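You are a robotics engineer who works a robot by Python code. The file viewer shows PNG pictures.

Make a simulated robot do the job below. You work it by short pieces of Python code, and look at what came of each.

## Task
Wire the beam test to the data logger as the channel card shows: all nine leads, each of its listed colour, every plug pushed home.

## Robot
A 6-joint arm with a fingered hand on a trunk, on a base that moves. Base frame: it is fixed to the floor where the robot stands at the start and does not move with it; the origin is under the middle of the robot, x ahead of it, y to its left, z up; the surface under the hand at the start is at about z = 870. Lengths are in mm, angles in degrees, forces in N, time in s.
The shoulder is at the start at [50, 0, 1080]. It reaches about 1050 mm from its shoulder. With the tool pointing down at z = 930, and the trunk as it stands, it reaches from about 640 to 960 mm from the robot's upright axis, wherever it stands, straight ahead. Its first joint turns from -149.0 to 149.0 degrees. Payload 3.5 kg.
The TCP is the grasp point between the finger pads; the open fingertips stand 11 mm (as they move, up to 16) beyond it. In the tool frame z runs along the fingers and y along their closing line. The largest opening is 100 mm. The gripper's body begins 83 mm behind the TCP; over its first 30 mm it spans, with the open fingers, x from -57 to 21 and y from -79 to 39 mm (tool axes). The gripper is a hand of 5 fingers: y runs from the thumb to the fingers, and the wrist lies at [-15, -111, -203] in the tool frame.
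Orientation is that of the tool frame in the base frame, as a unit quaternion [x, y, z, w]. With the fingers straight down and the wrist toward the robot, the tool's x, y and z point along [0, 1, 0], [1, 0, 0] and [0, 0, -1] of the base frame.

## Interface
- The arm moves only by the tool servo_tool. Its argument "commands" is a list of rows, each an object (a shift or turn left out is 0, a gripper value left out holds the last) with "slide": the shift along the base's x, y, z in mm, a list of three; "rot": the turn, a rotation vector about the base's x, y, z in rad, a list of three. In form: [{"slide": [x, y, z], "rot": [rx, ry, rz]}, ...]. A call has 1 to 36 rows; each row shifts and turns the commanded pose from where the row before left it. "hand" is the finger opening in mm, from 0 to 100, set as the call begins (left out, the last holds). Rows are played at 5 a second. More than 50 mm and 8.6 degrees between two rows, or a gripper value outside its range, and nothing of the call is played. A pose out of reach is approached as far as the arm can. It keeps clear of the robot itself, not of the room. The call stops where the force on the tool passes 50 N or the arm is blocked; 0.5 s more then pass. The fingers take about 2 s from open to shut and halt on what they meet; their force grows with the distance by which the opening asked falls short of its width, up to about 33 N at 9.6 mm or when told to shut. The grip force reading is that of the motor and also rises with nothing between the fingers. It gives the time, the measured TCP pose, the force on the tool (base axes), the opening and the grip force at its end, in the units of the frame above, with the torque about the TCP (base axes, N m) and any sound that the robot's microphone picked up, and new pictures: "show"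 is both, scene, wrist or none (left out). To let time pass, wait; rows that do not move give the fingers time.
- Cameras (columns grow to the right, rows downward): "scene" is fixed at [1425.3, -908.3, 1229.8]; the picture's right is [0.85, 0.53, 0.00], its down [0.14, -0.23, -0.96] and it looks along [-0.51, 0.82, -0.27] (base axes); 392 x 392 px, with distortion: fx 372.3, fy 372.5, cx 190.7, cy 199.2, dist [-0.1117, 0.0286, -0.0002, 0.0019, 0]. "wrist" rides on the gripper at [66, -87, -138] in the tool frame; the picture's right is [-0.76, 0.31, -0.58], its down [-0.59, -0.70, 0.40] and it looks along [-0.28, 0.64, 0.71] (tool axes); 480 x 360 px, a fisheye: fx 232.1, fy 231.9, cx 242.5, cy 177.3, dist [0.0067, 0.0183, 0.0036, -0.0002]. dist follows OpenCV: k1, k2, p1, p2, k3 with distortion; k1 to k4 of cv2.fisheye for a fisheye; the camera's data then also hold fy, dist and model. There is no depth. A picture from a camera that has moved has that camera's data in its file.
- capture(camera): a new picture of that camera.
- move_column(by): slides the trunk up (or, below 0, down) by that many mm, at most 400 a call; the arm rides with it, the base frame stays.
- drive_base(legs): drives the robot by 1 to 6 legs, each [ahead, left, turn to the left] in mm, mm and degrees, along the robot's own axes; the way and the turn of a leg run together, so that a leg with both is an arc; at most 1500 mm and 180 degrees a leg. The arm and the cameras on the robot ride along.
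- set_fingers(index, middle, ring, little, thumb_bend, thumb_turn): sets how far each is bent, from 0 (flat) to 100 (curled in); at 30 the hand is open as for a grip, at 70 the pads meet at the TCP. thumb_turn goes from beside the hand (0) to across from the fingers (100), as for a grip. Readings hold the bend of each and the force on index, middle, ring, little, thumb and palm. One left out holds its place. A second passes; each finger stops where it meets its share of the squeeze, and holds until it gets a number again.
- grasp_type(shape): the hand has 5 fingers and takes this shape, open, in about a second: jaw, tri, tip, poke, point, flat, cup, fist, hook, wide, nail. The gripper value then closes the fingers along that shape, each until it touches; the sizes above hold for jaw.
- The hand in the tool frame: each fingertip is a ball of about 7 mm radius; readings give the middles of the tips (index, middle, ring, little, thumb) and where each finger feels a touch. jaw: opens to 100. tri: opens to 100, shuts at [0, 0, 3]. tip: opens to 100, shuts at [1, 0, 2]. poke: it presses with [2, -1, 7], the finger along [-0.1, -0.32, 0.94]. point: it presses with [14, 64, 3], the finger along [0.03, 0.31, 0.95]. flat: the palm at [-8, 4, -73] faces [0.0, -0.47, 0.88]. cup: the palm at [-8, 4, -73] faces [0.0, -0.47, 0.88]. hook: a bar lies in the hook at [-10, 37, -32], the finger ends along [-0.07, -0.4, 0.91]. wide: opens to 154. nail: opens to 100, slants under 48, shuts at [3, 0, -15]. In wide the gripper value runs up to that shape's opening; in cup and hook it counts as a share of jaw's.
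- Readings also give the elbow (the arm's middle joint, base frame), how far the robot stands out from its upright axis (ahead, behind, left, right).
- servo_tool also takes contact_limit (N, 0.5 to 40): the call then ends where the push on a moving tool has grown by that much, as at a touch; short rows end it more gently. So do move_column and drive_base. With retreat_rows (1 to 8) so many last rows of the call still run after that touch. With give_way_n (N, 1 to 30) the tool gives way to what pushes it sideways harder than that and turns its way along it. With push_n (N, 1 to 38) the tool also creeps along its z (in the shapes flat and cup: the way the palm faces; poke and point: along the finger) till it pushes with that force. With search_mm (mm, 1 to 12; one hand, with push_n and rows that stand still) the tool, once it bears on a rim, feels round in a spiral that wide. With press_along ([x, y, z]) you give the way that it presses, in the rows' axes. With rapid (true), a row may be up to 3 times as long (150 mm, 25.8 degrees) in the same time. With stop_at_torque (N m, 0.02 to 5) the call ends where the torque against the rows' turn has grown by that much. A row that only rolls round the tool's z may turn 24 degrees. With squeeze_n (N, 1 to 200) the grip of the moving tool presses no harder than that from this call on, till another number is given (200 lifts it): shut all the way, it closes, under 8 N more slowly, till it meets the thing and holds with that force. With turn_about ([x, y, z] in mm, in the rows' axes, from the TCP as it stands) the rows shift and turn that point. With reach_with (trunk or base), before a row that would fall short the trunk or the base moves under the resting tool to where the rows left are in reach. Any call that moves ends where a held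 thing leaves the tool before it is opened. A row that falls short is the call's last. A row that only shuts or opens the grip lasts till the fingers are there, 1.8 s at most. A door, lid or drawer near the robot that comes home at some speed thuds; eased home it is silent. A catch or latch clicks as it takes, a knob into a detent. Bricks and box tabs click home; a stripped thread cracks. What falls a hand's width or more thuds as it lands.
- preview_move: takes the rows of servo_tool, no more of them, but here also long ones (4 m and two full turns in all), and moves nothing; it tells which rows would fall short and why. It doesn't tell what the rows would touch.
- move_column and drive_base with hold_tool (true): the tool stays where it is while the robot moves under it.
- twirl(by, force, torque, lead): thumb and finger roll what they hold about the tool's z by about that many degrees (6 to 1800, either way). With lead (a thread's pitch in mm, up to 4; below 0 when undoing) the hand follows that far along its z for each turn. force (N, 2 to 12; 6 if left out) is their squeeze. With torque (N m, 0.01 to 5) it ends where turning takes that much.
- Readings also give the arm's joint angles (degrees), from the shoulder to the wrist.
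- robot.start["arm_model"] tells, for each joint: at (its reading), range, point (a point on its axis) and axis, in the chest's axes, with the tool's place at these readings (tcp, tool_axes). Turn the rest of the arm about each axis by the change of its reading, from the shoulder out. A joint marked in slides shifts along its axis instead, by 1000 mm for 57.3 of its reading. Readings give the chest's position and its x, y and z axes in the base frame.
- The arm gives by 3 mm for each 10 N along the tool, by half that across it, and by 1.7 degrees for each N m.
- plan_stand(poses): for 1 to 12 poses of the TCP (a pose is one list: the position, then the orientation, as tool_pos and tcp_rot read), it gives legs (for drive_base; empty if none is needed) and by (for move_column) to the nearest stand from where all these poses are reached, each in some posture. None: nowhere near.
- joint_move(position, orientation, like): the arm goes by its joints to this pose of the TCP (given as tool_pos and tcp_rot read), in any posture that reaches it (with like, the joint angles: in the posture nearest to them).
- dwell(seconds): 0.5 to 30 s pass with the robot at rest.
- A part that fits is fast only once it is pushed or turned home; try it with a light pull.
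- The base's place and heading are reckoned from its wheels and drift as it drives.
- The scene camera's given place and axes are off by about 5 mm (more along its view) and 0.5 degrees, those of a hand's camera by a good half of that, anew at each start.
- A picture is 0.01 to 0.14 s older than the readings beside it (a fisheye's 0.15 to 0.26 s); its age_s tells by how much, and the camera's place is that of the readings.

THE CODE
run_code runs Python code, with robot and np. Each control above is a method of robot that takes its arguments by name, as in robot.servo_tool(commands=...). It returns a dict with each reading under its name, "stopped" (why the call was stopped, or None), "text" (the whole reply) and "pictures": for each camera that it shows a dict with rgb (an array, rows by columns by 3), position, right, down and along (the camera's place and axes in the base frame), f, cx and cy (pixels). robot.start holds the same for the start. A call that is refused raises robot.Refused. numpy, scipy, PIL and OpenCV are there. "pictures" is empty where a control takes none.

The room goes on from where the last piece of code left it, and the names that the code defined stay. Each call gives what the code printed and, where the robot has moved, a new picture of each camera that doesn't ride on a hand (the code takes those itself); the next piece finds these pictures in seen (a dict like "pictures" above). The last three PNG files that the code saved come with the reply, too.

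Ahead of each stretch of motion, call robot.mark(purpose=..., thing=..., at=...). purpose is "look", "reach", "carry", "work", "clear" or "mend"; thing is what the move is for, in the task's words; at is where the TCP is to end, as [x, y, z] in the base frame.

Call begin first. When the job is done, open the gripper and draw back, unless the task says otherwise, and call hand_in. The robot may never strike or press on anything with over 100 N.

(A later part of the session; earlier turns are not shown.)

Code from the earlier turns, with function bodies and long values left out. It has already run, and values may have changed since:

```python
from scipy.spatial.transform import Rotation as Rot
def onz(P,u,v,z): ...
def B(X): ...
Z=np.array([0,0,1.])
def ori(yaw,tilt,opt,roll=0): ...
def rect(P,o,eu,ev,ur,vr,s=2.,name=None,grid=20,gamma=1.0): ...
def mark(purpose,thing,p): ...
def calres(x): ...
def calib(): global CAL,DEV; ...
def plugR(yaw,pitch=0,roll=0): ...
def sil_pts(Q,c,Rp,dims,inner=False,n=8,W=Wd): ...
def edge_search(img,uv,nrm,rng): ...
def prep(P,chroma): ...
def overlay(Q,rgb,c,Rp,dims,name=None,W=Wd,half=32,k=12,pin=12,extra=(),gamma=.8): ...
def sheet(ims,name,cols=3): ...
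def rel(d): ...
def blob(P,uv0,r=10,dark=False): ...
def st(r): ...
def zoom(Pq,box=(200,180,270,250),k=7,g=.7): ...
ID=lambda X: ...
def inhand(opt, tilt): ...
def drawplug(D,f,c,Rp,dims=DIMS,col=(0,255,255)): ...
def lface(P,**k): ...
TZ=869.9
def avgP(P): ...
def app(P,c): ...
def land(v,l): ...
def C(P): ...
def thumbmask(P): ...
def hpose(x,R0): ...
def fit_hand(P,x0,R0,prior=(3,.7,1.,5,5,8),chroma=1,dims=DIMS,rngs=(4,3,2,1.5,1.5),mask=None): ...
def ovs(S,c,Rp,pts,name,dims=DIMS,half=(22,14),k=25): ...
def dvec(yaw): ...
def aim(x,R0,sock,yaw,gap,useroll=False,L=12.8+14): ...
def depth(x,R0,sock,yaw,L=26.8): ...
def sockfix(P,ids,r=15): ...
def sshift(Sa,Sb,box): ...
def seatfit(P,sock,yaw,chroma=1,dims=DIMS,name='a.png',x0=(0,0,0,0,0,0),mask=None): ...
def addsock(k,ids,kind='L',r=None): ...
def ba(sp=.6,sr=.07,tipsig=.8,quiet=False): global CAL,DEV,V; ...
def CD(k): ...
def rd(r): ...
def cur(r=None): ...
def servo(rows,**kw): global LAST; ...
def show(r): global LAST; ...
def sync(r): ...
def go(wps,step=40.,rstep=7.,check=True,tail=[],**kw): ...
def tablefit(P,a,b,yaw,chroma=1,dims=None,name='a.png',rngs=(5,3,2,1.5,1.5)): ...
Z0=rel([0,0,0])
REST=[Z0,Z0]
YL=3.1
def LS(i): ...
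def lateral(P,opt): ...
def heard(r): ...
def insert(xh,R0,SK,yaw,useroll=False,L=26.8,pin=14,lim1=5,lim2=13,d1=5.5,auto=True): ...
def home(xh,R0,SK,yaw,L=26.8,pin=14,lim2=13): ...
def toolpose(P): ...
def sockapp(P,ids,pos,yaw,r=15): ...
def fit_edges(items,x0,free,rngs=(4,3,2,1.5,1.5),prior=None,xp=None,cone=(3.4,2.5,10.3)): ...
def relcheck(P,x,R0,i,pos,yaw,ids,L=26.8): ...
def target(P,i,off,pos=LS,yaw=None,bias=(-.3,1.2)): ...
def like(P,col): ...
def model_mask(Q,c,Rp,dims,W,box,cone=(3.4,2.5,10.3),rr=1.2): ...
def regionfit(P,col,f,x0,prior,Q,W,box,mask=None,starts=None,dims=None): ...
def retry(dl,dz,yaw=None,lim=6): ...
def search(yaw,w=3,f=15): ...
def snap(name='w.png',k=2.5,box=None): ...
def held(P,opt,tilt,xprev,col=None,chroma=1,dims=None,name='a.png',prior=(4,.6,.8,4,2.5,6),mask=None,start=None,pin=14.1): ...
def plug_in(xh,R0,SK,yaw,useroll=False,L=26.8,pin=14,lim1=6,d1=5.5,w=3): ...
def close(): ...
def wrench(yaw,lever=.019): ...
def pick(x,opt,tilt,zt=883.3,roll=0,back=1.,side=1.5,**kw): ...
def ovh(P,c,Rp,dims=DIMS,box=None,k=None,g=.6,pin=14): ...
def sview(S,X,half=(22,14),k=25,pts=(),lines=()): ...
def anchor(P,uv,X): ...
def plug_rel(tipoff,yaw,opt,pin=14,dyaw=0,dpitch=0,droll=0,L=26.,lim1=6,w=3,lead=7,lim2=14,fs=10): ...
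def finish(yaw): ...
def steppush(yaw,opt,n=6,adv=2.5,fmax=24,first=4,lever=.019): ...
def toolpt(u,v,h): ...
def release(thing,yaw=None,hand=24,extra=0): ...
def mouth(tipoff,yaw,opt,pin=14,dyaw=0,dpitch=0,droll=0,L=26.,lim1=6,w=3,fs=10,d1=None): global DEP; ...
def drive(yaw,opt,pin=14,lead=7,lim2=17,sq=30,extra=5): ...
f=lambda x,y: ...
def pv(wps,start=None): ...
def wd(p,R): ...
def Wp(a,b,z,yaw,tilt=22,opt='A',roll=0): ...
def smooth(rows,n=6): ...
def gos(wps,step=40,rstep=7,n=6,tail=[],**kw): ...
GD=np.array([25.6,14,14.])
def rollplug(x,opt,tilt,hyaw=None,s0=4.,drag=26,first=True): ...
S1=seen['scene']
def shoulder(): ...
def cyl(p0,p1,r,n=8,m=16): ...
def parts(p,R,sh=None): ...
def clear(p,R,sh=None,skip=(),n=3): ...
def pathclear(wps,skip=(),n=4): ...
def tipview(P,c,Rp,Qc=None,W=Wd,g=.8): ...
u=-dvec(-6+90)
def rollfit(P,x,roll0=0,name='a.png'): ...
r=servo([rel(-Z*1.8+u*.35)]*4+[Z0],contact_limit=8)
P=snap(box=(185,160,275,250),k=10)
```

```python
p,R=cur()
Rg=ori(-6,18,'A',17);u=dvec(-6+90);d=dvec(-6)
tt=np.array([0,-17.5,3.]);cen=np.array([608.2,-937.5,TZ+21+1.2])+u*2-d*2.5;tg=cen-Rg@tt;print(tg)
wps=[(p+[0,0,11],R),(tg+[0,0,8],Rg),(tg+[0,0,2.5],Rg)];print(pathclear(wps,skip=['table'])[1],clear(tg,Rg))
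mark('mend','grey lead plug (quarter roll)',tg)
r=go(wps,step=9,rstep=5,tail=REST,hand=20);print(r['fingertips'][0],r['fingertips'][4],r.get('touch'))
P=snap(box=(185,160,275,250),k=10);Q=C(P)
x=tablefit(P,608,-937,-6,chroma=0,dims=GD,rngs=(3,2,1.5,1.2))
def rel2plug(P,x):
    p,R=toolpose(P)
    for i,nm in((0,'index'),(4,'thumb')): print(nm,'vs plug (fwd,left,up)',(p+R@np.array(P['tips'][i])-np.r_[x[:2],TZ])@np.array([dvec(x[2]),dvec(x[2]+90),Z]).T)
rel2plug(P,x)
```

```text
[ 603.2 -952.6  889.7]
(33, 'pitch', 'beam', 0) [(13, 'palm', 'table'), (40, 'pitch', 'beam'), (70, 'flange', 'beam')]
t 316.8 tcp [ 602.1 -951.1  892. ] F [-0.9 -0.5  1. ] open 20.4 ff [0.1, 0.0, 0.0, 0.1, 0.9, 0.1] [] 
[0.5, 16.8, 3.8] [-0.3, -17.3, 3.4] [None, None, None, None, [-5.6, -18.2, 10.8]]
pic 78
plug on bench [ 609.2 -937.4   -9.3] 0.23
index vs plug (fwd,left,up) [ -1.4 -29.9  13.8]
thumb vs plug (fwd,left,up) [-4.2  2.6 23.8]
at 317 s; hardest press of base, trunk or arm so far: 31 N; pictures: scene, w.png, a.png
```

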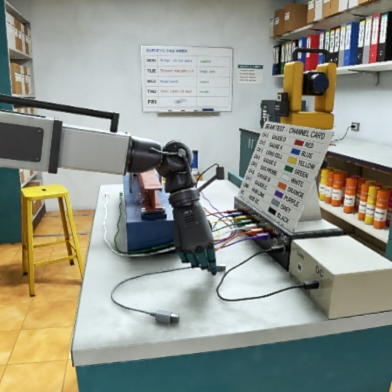

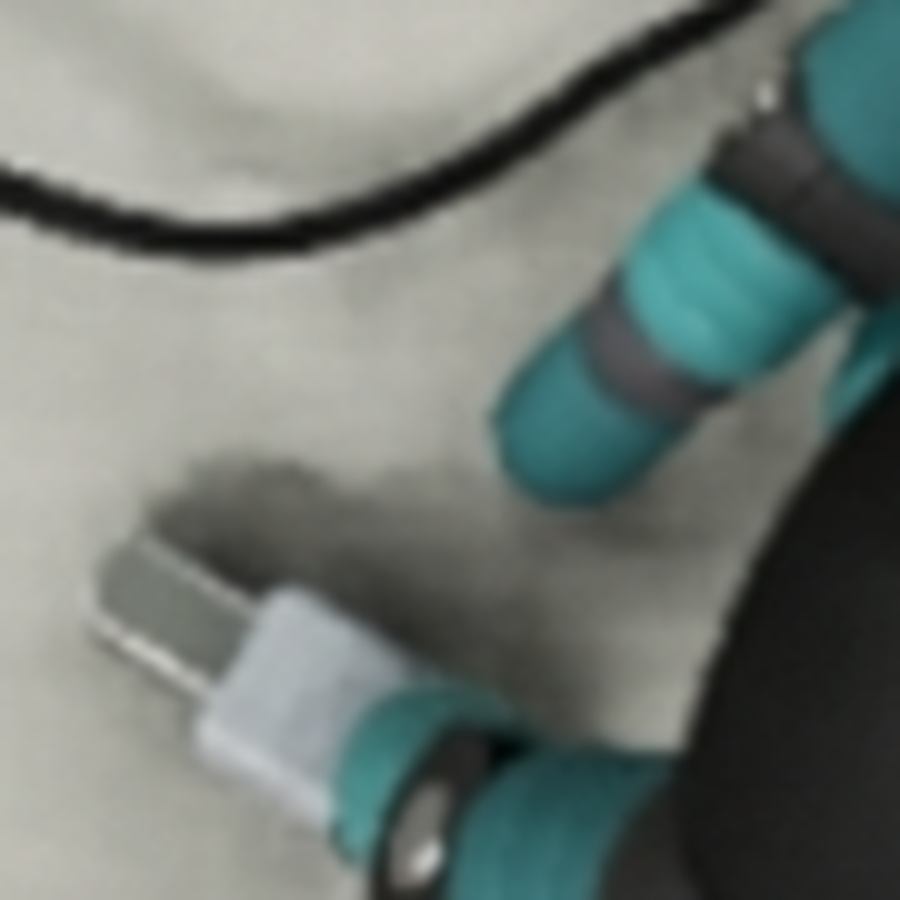

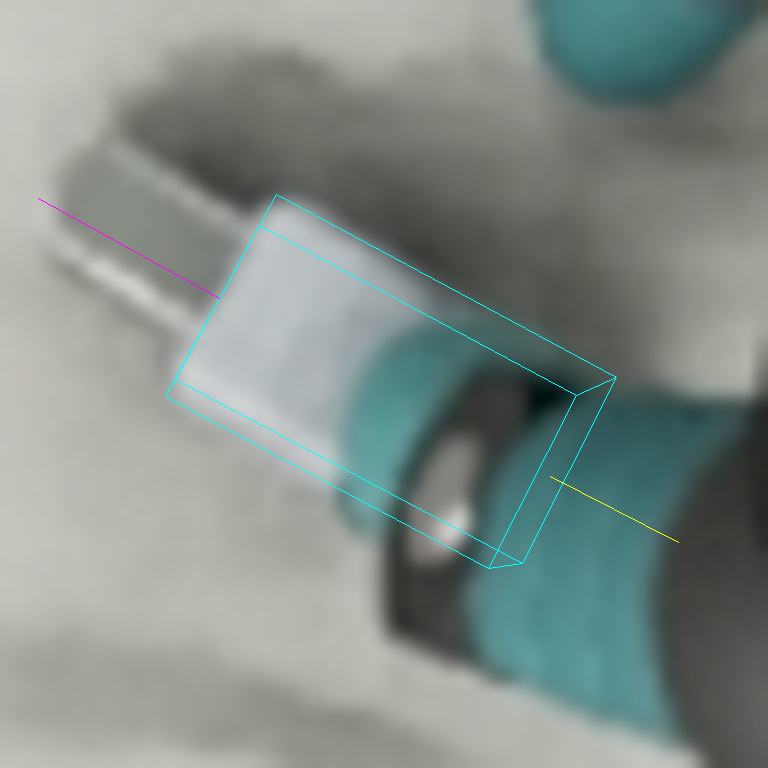

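```python
u=dvec(-8+90)
r=servo([Z0]+[rel(u*2.0)]*7+[Z0],push_n=3.5,press_along=[0,0,-1]);show(r);print(r.get('touch'),r['fingertips'][0],r['fingertips'][4])
P=snap(box=(175,165,275,265),k=9);Q=C(P)
zoom(robot.capture(camera='scene')['pictures']['scene'],(195,250,235,285),22,.8).save('s.png')
y=rollfit(P,np.array([609.5,-931,-9]),-35);rel2plug(P,y)
```

```text
t 318.9 tcp [ 603.9 -938.2  888.6] F [0.7 0.2 1.9] open 21.0 ff [0.1, 0.0, 0.0, 0.1, 1.6, 0.1] [] 
[None, None, None, None, [-1.9, -11.8, 6.1]] [0.5, 16.8, 3.8] [-0.3, -17.3, 3.4]
pic 79
plug [ 610.5 -930.6  -11.9  -39.4] 0.26
index in plug frame [ -1.4 -18.7 -13.6] height 10.9
view [-0.0, 0.18, 0.98]
index vs plug (fwd,left,up) [ -1.4 -23.1  10.9]
thumb vs plug (fwd,left,up) [-5.7  9.2 20.8]
at 319 s; hardest press of base, trunk or arm so far: 31 N; pictures: scene, w.png, s.png, a.png
```

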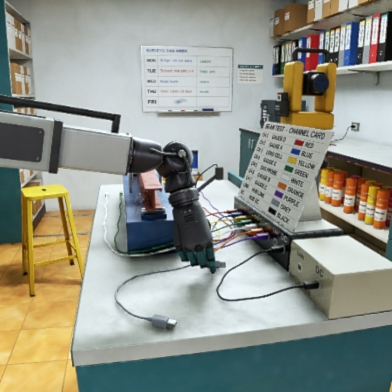

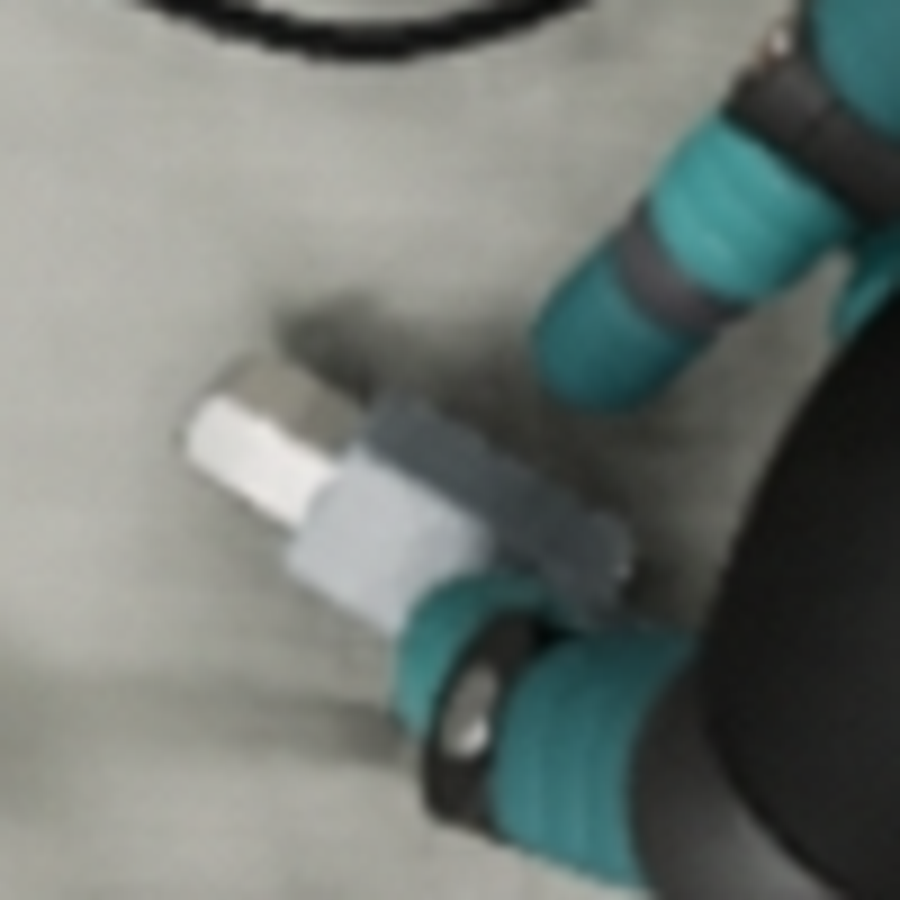

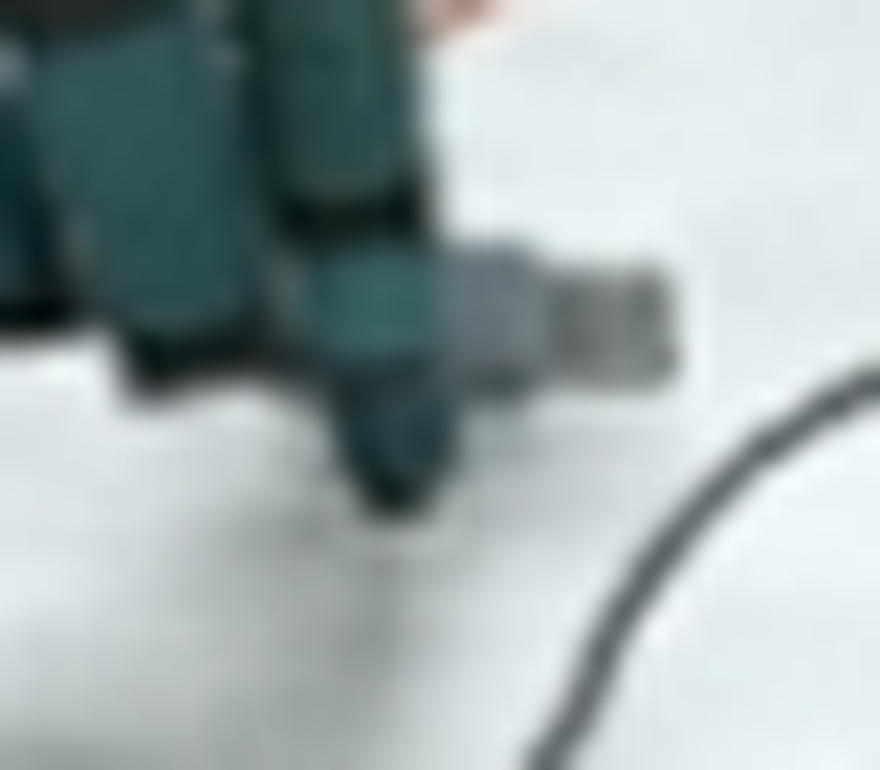

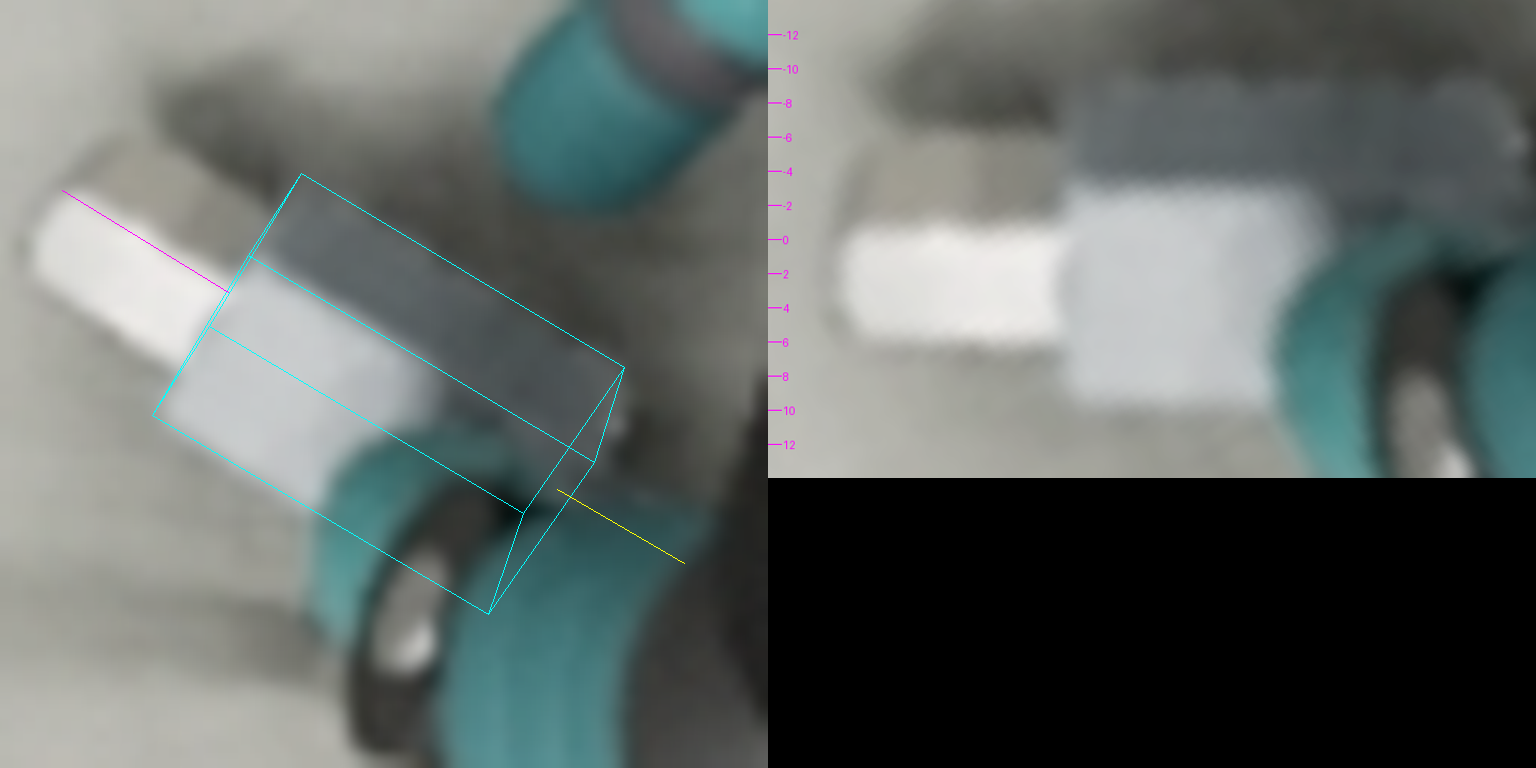

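```python
Sa=seen['scene']
r=servo([rel(u*1.8+d*.2)]*5+[Z0],push_n=3,press_along=[0,0,-1]);show(r);print(r.get('touch'),r['fingertips'][0],r['fingertips'][4])
P=snap(box=(175,165,275,265),k=9);Q=C(P)
Sb=robot.capture(camera='scene')['pictures']['scene']
sheet([zoom(s_,(143,302,187,338),14,.8) for s_ in (S1,Sa,Sb)],'s.png',3)
y=rollfit(P,np.array([611,-926,-11]),-68);rel2plug(P,y)
```

```text
t 320.4 tcp [ 605.3 -929.5  885.3] F [-0.6 -0.4  2.9] open 19.8 ff [2.2, 0.0, 0.0, 0.1, 0.1, 0.0] [] 
[[-5.2, 20.1, 8.3], None, None, None, None] [0.2, 17.6, 3.0] [-0.3, -17.3, 3.4]
pic 80
plug [ 611.2 -927.6  -15.6  -77.3] 0.07
index in plug frame [ -0.6  -4.6 -18.6] height 8.6
view [0.0, 0.21, 0.98]
index vs plug (fwd,left,up) [ -0.6 -19.2   8.6]
thumb vs plug (fwd,left,up) [-6.6 13.9 18.1]
at 320 s; hardest press of base, trunk or arm so far: 31 N; pictures: scene, w.png, s.png, a.png
```

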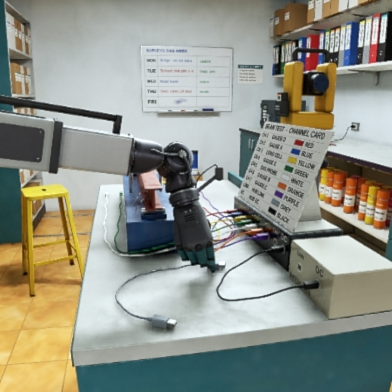

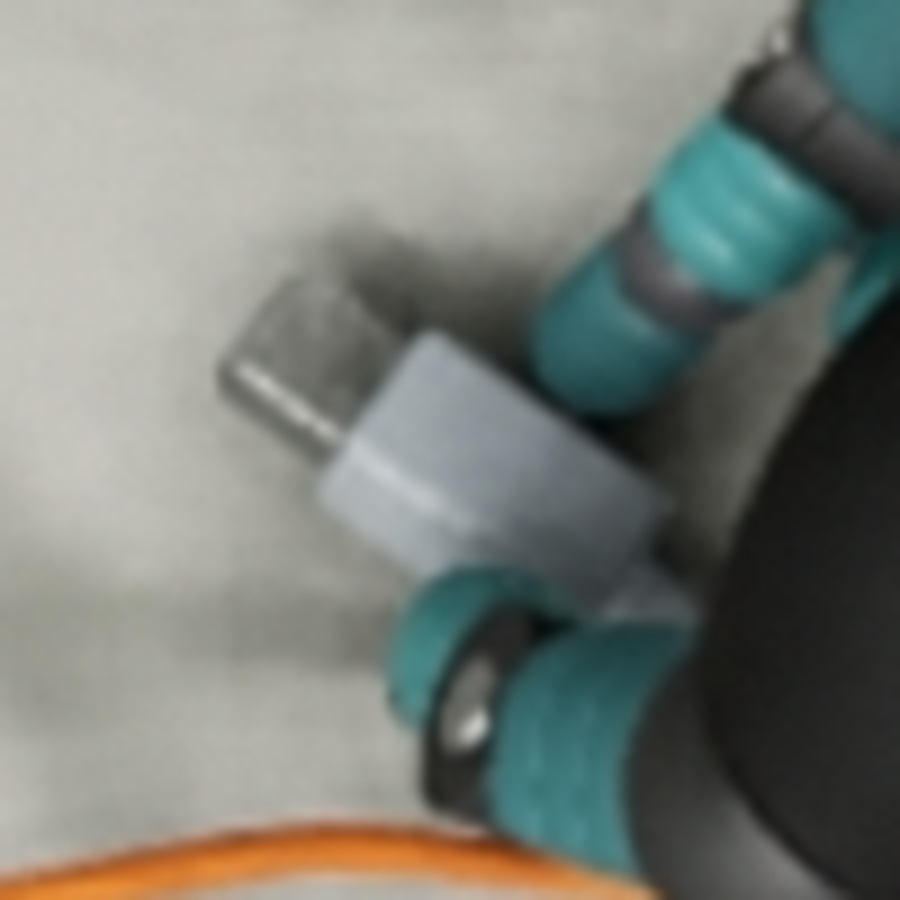

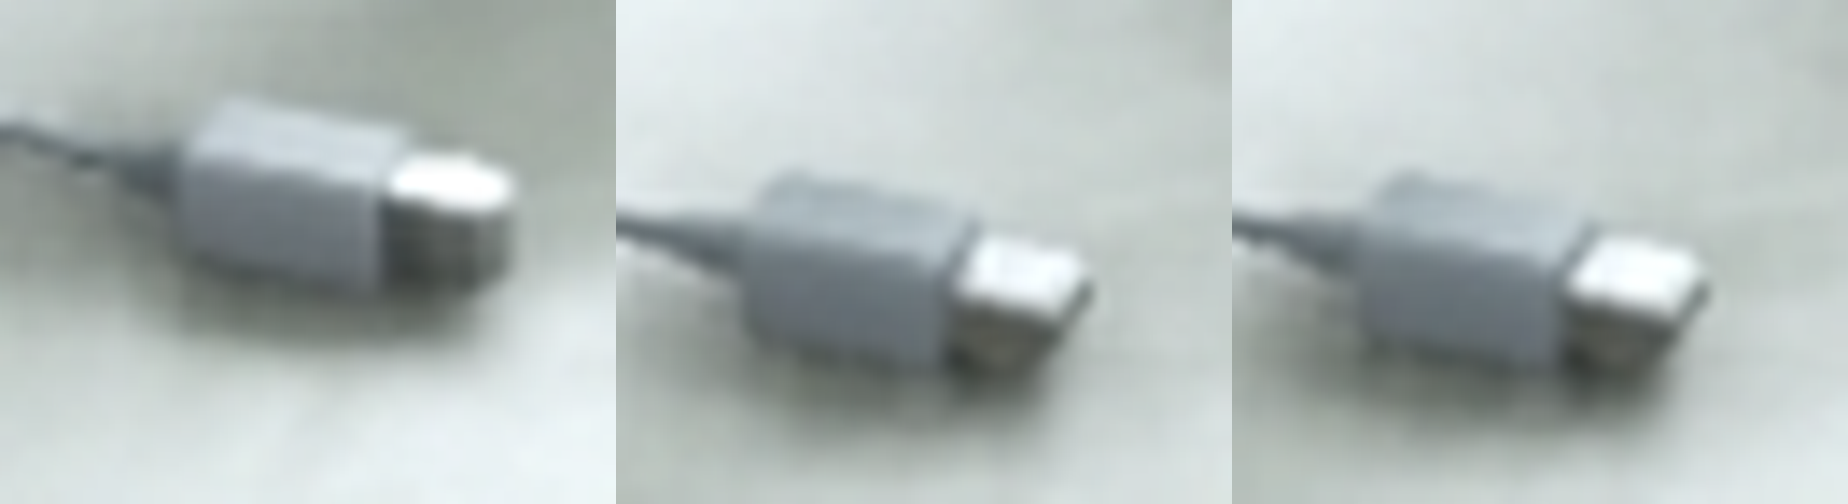

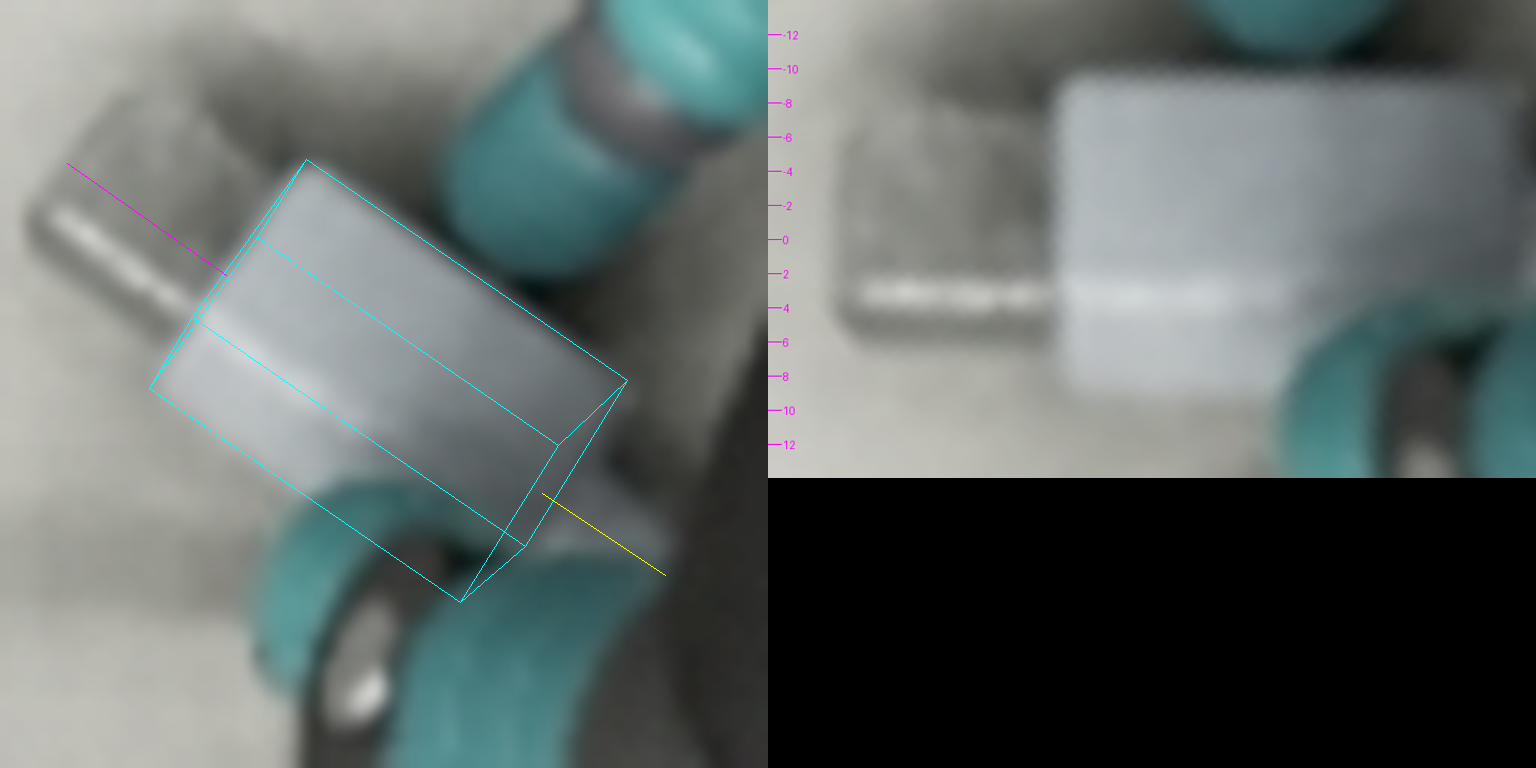

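```python
p,R=cur();ti=np.array([0.2,17.2,3.2]);it=p+R@ti
Rg=ori(-14,18,'A',10);tg=it-dvec(-14)*2.2+dvec(76)*1.0+Z*.2-Rg@ti
print(tg,clear(tg,Rg),pathclear([(tg,Rg)],skip=['table'])[1])
assert clear(tg,Rg,skip=['table'])[0][0]>10
mark('reach','grey lead plug',tg)
r=go([(tg,Rg)],step=3,rstep=3.5,tail=[Z0]);print(r.get('touch'))
P=snap(box=(175,165,275,265),k=9);Q=C(P)
y=rollfit(P,np.array([611,-927.5,-15]),-84);rel2plug(P,y)
```

```text
[ 605.8 -927.4  883.6] [(8, 'pitch', 'beam'), (9, 'palm', 'table'), (27, 'flange', 'beam')] (8, 'pitch', 'beam', 3)
Traceback (most recent call last):
  File "code132", line 4, in <module>
    assert clear(tg,Rg,skip=['table'])[0][0]>10
           ^^^^^^^^^^^^^^^^^^^^^^^^^^^^^^^^^^^^
AssertionError
at 320 s; hardest press of base, trunk or arm so far: 31 N; pictures: none, as the robot has not moved
```

```python
Rg=ori(-14,15,'A',10);tg=it-dvec(-14)*2.2+dvec(76)*1.0+Z*.2-Rg@ti
print(tg,clear(tg,Rg))
assert clear(tg,Rg,skip=['table'])[0][0]>12
mark('reach','grey lead plug',tg)
r=go([(tg,Rg)],step=3,rstep=3.5,tail=[Z0]);print(r.get('touch'))
P=snap(box=(175,165,275,265),k=9);Q=C(P)
y=rollfit(P,np.array([611,-927.5,-15]),-84);rel2plug(P,y)
```

```text
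[ 605.9 -927.5  883.7] [(11, 'palm', 'table'), (18, 'pitch', 'beam'), (36, 'flange', 'beam')]
t 321.6 tcp [ 606.3 -927.1  883.6] F [-0.8  0.  -1. ] open 20.5 ff [0.0, 0.0, 0.0, 0.1, 0.0, 0.1] [] 
None
pic 81
plug [ 611.3 -927.4  -19.1  -91.3] 0.16
index in plug frame [ -2.   -0.5 -17.5] height 8.1
view [0.0, 0.33, 0.94]
index vs plug (fwd,left,up) [ -2.  -17.5   8.1]
thumb vs plug (fwd,left,up) [-4.9 16.  14.4]
at 322 s; hardest press of base, trunk or arm so far: 31 N; pictures: scene, w.png, a.png
```

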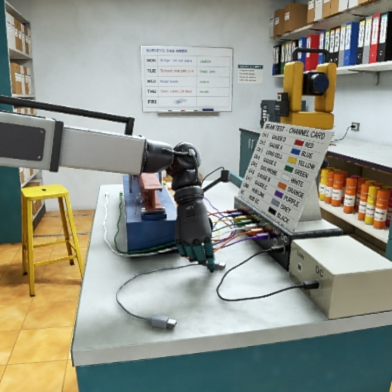

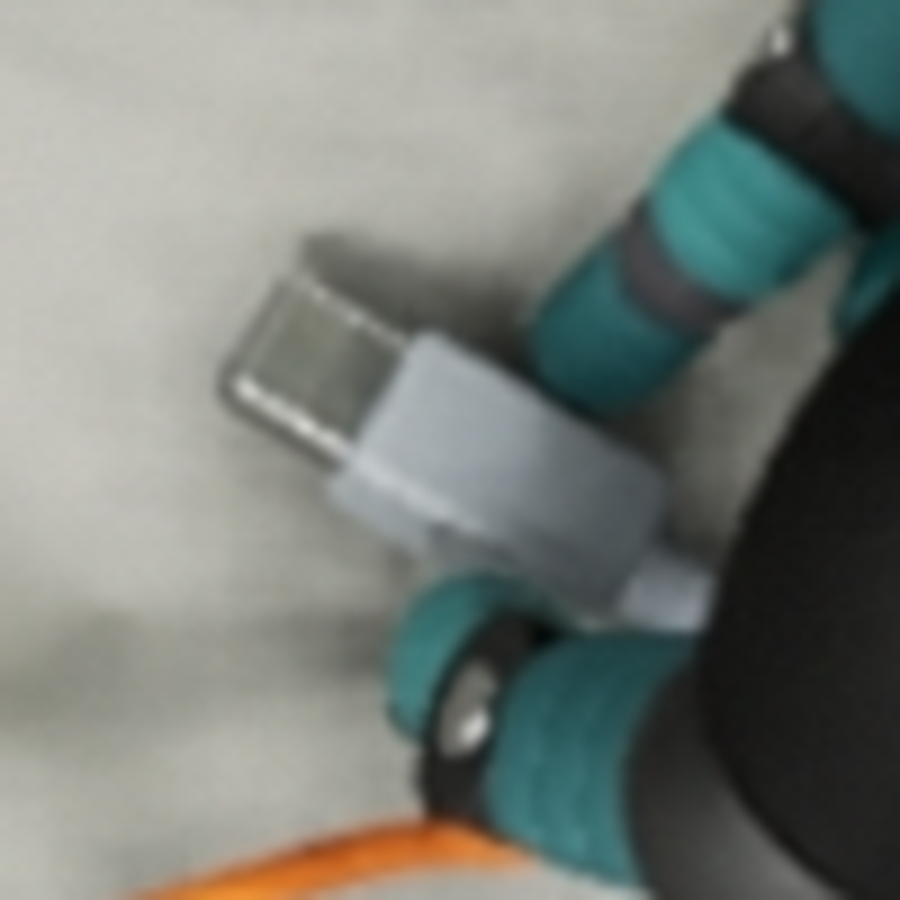

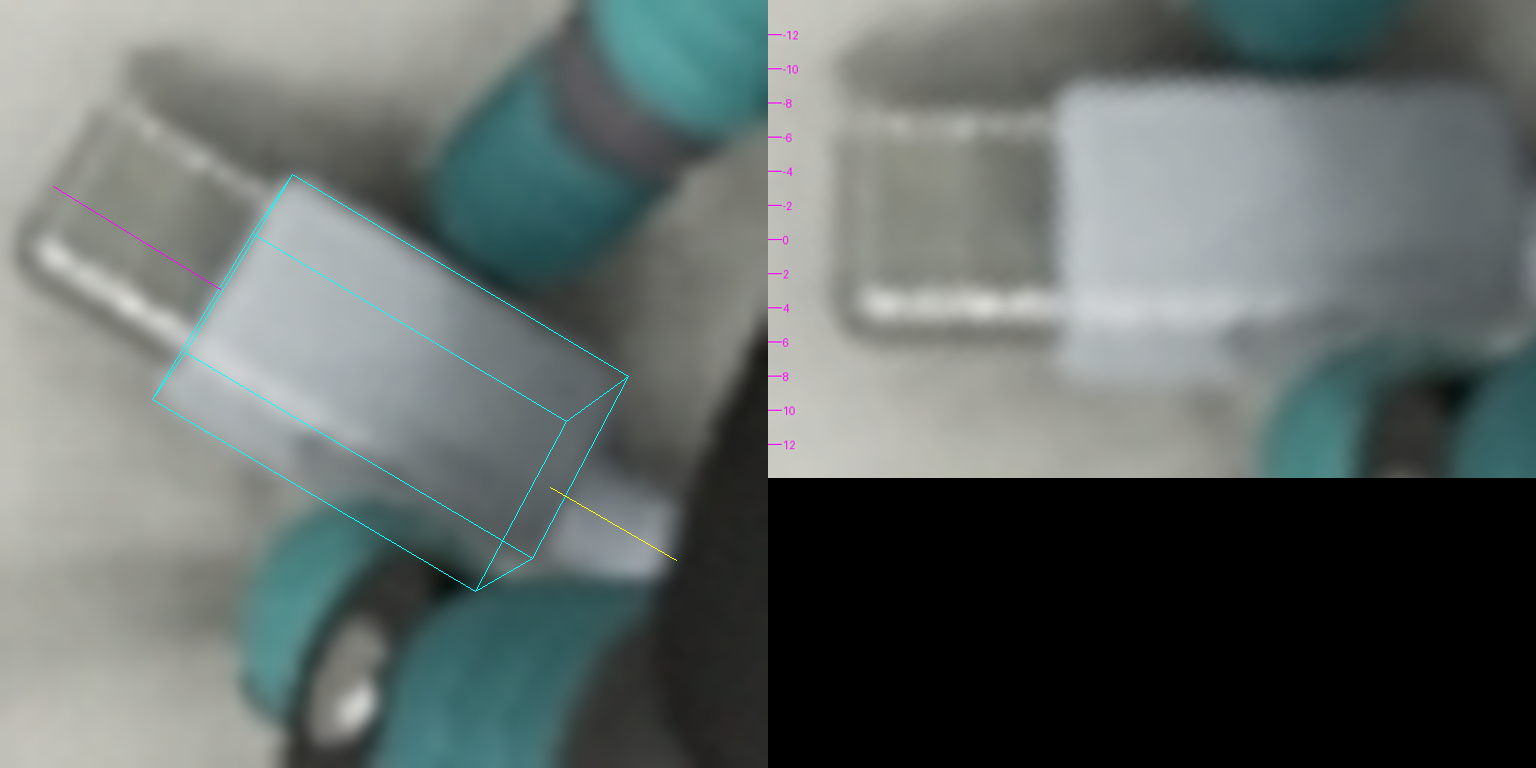

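```python
p,R=cur();it=p+R@ti
for tl in (15,13):
    Rg=ori(-20,tl,'A',4);tg=it-dvec(-19)*1.5+dvec(71)*1.5+Z*.6-Rg@ti;print(tl,tg,clear(tg,Rg))
    if clear(tg,Rg,skip=['table'])[0][0]>11: break
TG=tl
assert clear(tg,Rg,skip=['table'])[0][0]>11
mark('reach','grey lead plug',tg)
r=go([(tg,Rg)],step=3,rstep=3.5)
r=close()
p,R=cur();RG=inhand('A',TG)
LK=np.array([758.5,-914.5,914.])
tp,tR=aim(np.array([3.8,-3,-5.5,0,0,0]),RG,LK,YL,22,L=25.8);print(tp,clear(tp,tR))
wps=[(p+[3,0,25],R),(np.array([660,-918,925.]),ori(-5,TG,'A',2)),(tp+[0,0,1],tR)];print(pathclear(wps,skip=['table']))
mark('carry','grey lead plug to logger LINK',tp)
r=go(wps,step=22,tail=REST)
P=snap(box=(140,130,300,290),k=6);Q=C(P);print(r['fingertips'][0],r['fingertips'][4],r.get('touch'))
xg=held(P,'A',TG,[4,0,-5.5,0,0,0],chroma=0,dims=GD,pin=13)
```

```text
15 [ 607.  -925.3  882.5] [(11, 'palm', 'table'), (19, 'pitch', 'beam'), (24, 'palm', 'rig')]
t 322.7 tcp [ 607.8 -925.6  881.7] F [-0.3 -0.5 -0.1] open 20.5 ff [0.3, 0.0, 0.1, 0.0, 0.1, 0.1] [] 
t 324.6 tcp [ 607.7 -925.5  881.3] F [ 0.2 -0.4  2.3] open 10.1 ff [17.9, 0.0, 0.0, 0.0, 17.7, 0.1] [] 
[0.9, 13.3, 3.5] [0.9, -9.9, 2.5] [[0.5, 9.8, 3.1], None, None, None, [0.4, -5.0, 2.0]]
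[ 706.8 -914.3  919.5] [(36, 'palm', 'logger'), (49, 'palm', 'table'), (52, 'arm', 'beam')]
([28, 31, 32, 34, 37, 41, 46, 52, 56, 54, 46, 36], (28, 'pitch', 'beam', 0))
t 326.8 tcp [ 707.2 -913.9  920.4] F [0.1 0.2 0.6] open 10.0 ff [17.5, 0.1, 0.1, 0.0, 17.5, 0.0] [] 
pic 82
[0.9, 13.3, 3.5] [0.4, -10.4, 1.5] [[1.3, 9.8, 3.5], None, None, None, [0.5, -4.3, 2.0]]
held [ 3.7 -2.9 -5.2  0.5 -1.4 -2.6  0. ] tip [29.5 -2.7 -5.8] 0.29
at 327 s; hardest press of base, trunk or arm so far: 31 N; pictures: scene, w.png, a.png
```

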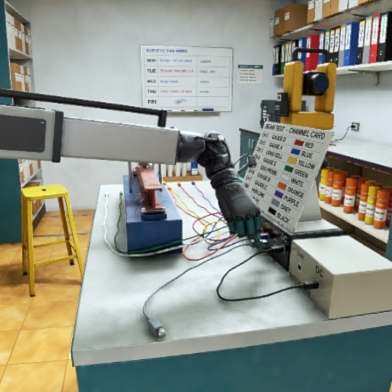

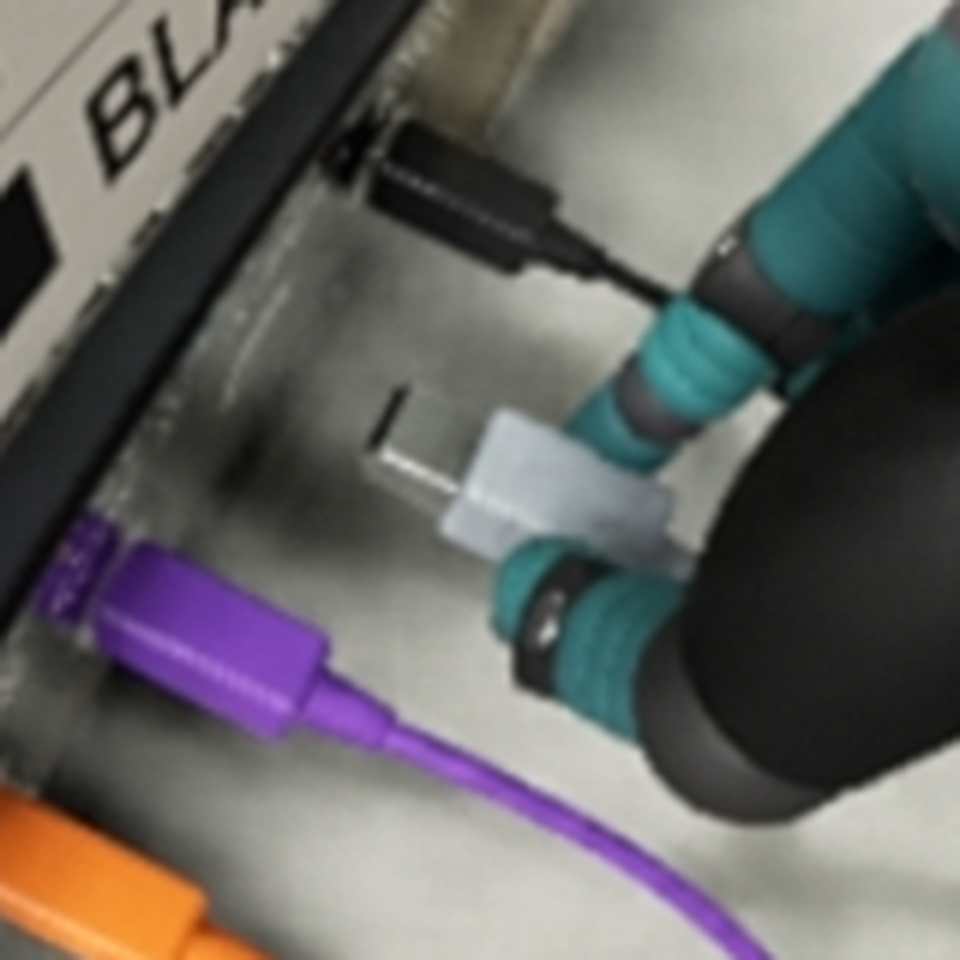

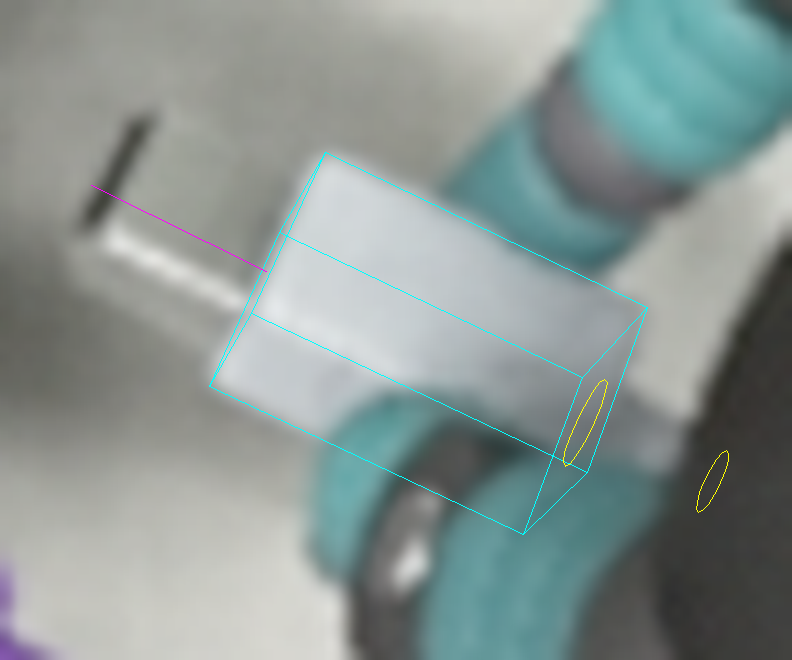

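```python
Rs=plugR(YL)
I=rect(Q,[0,0,914],[0,1,0],[1,0,0],(-865,-965),(775,715),s=11,grid=5,gamma=.6);I.save('a.png')
uv=(140+256/6-.5,130+345/6-.5);SKp=B(onz(Q,*uv,914.));print(SKp)
x6,I6=seatfit(P,LS(6)+[-3,3,0],YL,name=None)
p,R=toolpose(P);c,Rp=hpose(xg,RG);tip=p+R@(c+Rp[:,0]*25.8);print('tip',tip,Rot.from_matrix(Rs.T@R@Rp).as_euler('ZYX',degrees=True))
S=seen['scene'];I,box=sview(S,np.array([748,-915,914.]),half=(24,14),k=22,pts=[tip,SKp]);I.save('s.png');print(box)
```

```text
[ 756.9 -917.2  914. ]
seat: front face ahead of socket, left, up, ypr [-1.4 -1.1  0.4  0.  -0.1  8.4] 0.24
tip [ 736.7 -915.1  915.3] [ 0.6  1.2 -2.9]
(np.int64(248), np.int64(228), np.int64(296), np.int64(256))
at 327 s; hardest press of base, trunk or arm so far: 31 N; pictures: a.png, s.png
```

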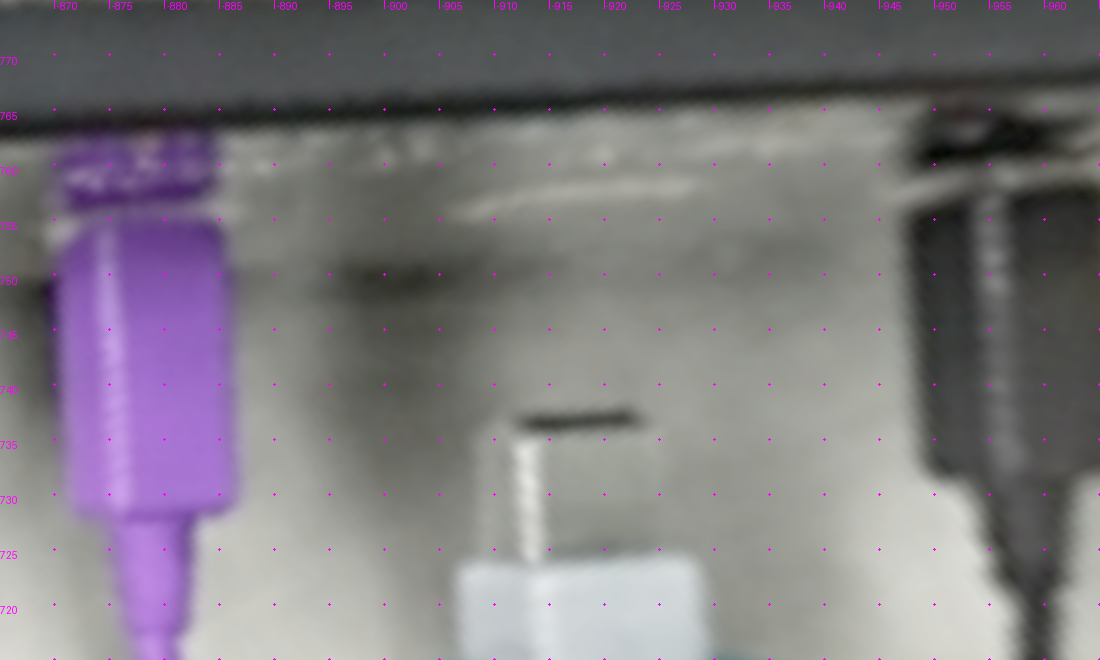

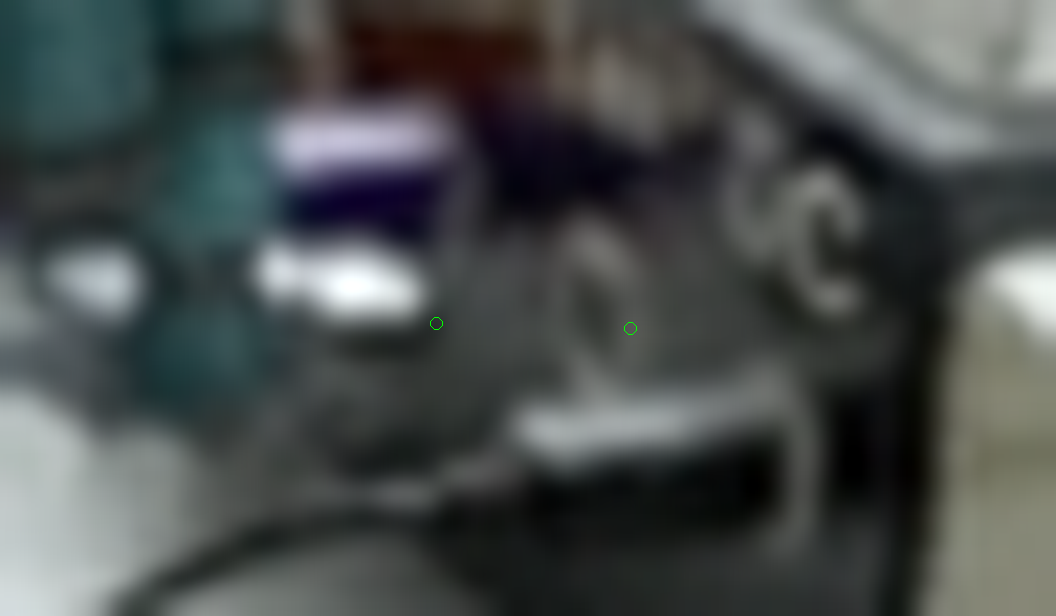

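```python
t=np.array([-20,1.3,-.7])
print(clear(cur()[0]+dvec(YL)*35,cur()[1]))
mark('work','grey lead plug into logger LINK',cur()[0]+dvec(YL)*33)
s=mouth(t,YL,'A',pin=13,dyaw=-.6,dpitch=1.2,droll=2,L=29.5);print(s)
if s=='in': ok=drive(YL,'A',pin=13,lead=5)
P=snap(box=(140,130,300,290),k=6)
```

```text
[(7, 'palm', 'logger'), (50, 'palm', 'table'), (58, 'arm', 'beam')]
t 329.3 tcp [ 731.5 -914.3  920.8] F [-3.3 -1.2  0.4] open 10.1 ff [18.2, 0.0, 0.1, 0.0, 17.2, 0.0] [] 
depth 5.1 side [-0.2  0.1]
in
t 331.6 tcp [ 741.  -914.6  920.9] F [-17.7  -2.8   0.1] open 10.2 ff [25.9, 0.1, 0.1, 0.0, 26.1, 0.0] [] 
depth 14.1 [[-17.79, -1.85, 0.1], [-0.06, 0.06, -0.2], [-0.06, -0.0, -0.16]] [0.4, 12.6, 3.5] [-3.8, -3.3, 0.8]
NO SNAP
pic 83
at 332 s; hardest press of base, trunk or arm so far: 31 N; pictures: scene, w.png
```

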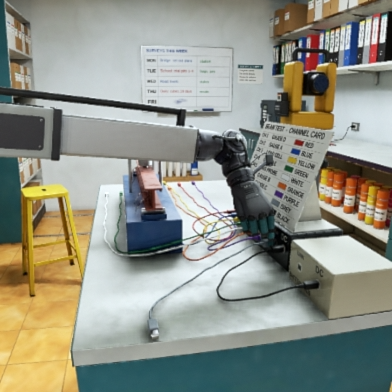

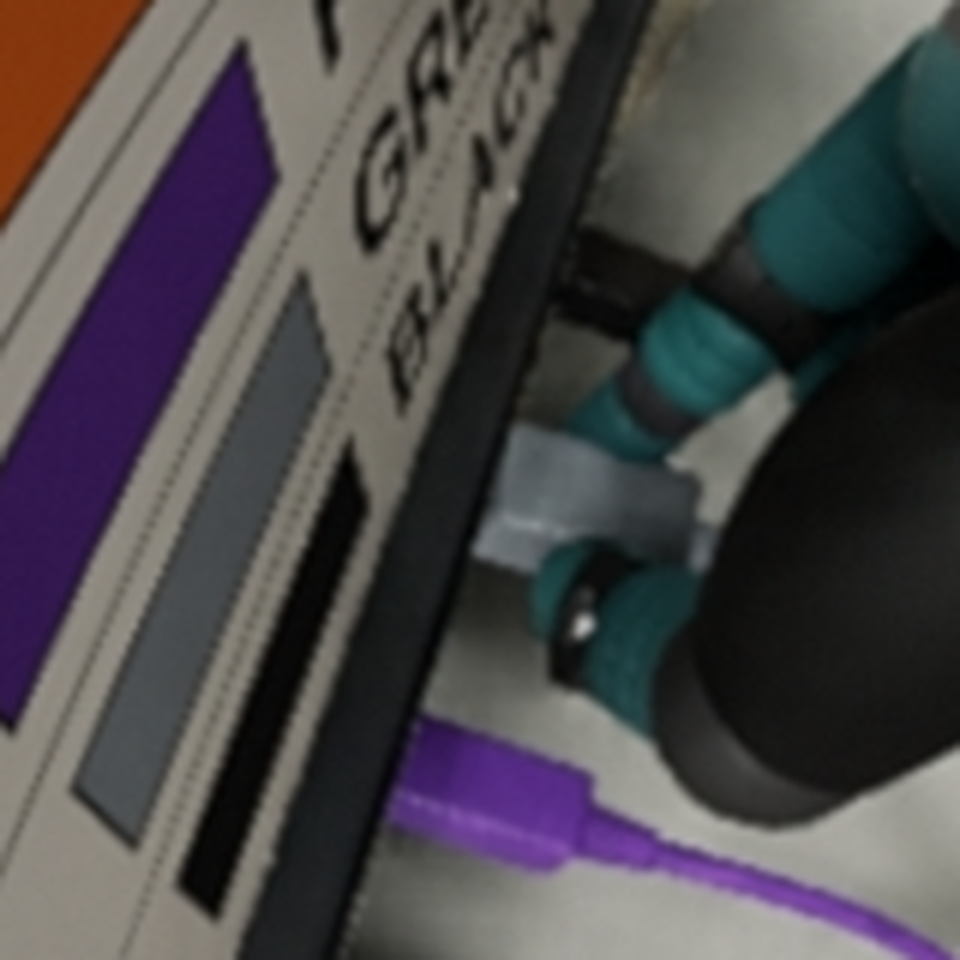

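```python
Q=C(P);rect(Q,[0,0,914+6],[0,1,0],[1,0,0],(-865,-965),(775,715),s=11,grid=5,gamma=.6).save('a.png')
print(LAST['text'])
S=seen['scene'];I,box=sview(S,np.array([748,-915,914.]),half=(24,14),k=22);I.save('s.png')
```

```text
time_s: 331.6
tool_pos: [1165.7, -163.5, 920.9]
tcp_rot: [0.93, 0.34, 0.124, -0.06]
force: [-11.0, -14.1, 0.1]
moment: [-0.09, 0.0, -0.2]
opening: 10.2
gripper_force: 30.0
shape: tip
bend: [63.0, 100.0, 100.0, 100.0, 68.0, 100.0]
finger forces: [25.9, 0.1, 0.1, 0.0, 26.1, 0.0]
fingertips: [[1.1, 14.6, 3.3], [-8.5, -14.9, -49.3], [-23.0, -18.8, -55.0], [-32.0, -17.6, -62.6], [-5.5, -7.1, 1.0]]
touch: [[0.4, 12.6, 3.5], -, -, -, [-3.8, -3.3, 0.8]]
joint angles: [-56.9, 82.4, 0.0, 15.0, -38.6, -81.4, 117.4]
elbow: [991.5, -209.6, 1128.0]
joints allow a turn about the tool's z of: [40.0, -90.0]
trunk travel left (down, up): [-707.0, 3.0]
robot x, y, heading: [590.3, -747.1, -0.0]
stands out: [597.0, 347.0, 689.0, 315.0]
chest position: [587.5, -743.1, 1211.5]
chest axes: [[1.0, -0.0042, 0.0019], [0.0042, 1.0, -0.0007], [-0.0019, 0.0007, 1.0]]
hardest press of base, trunk or arm so far: 31 N
stops so far: 1
at 332 s; hardest press of base, trunk or arm so far: 31 N; pictures: a.png, s.png
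```

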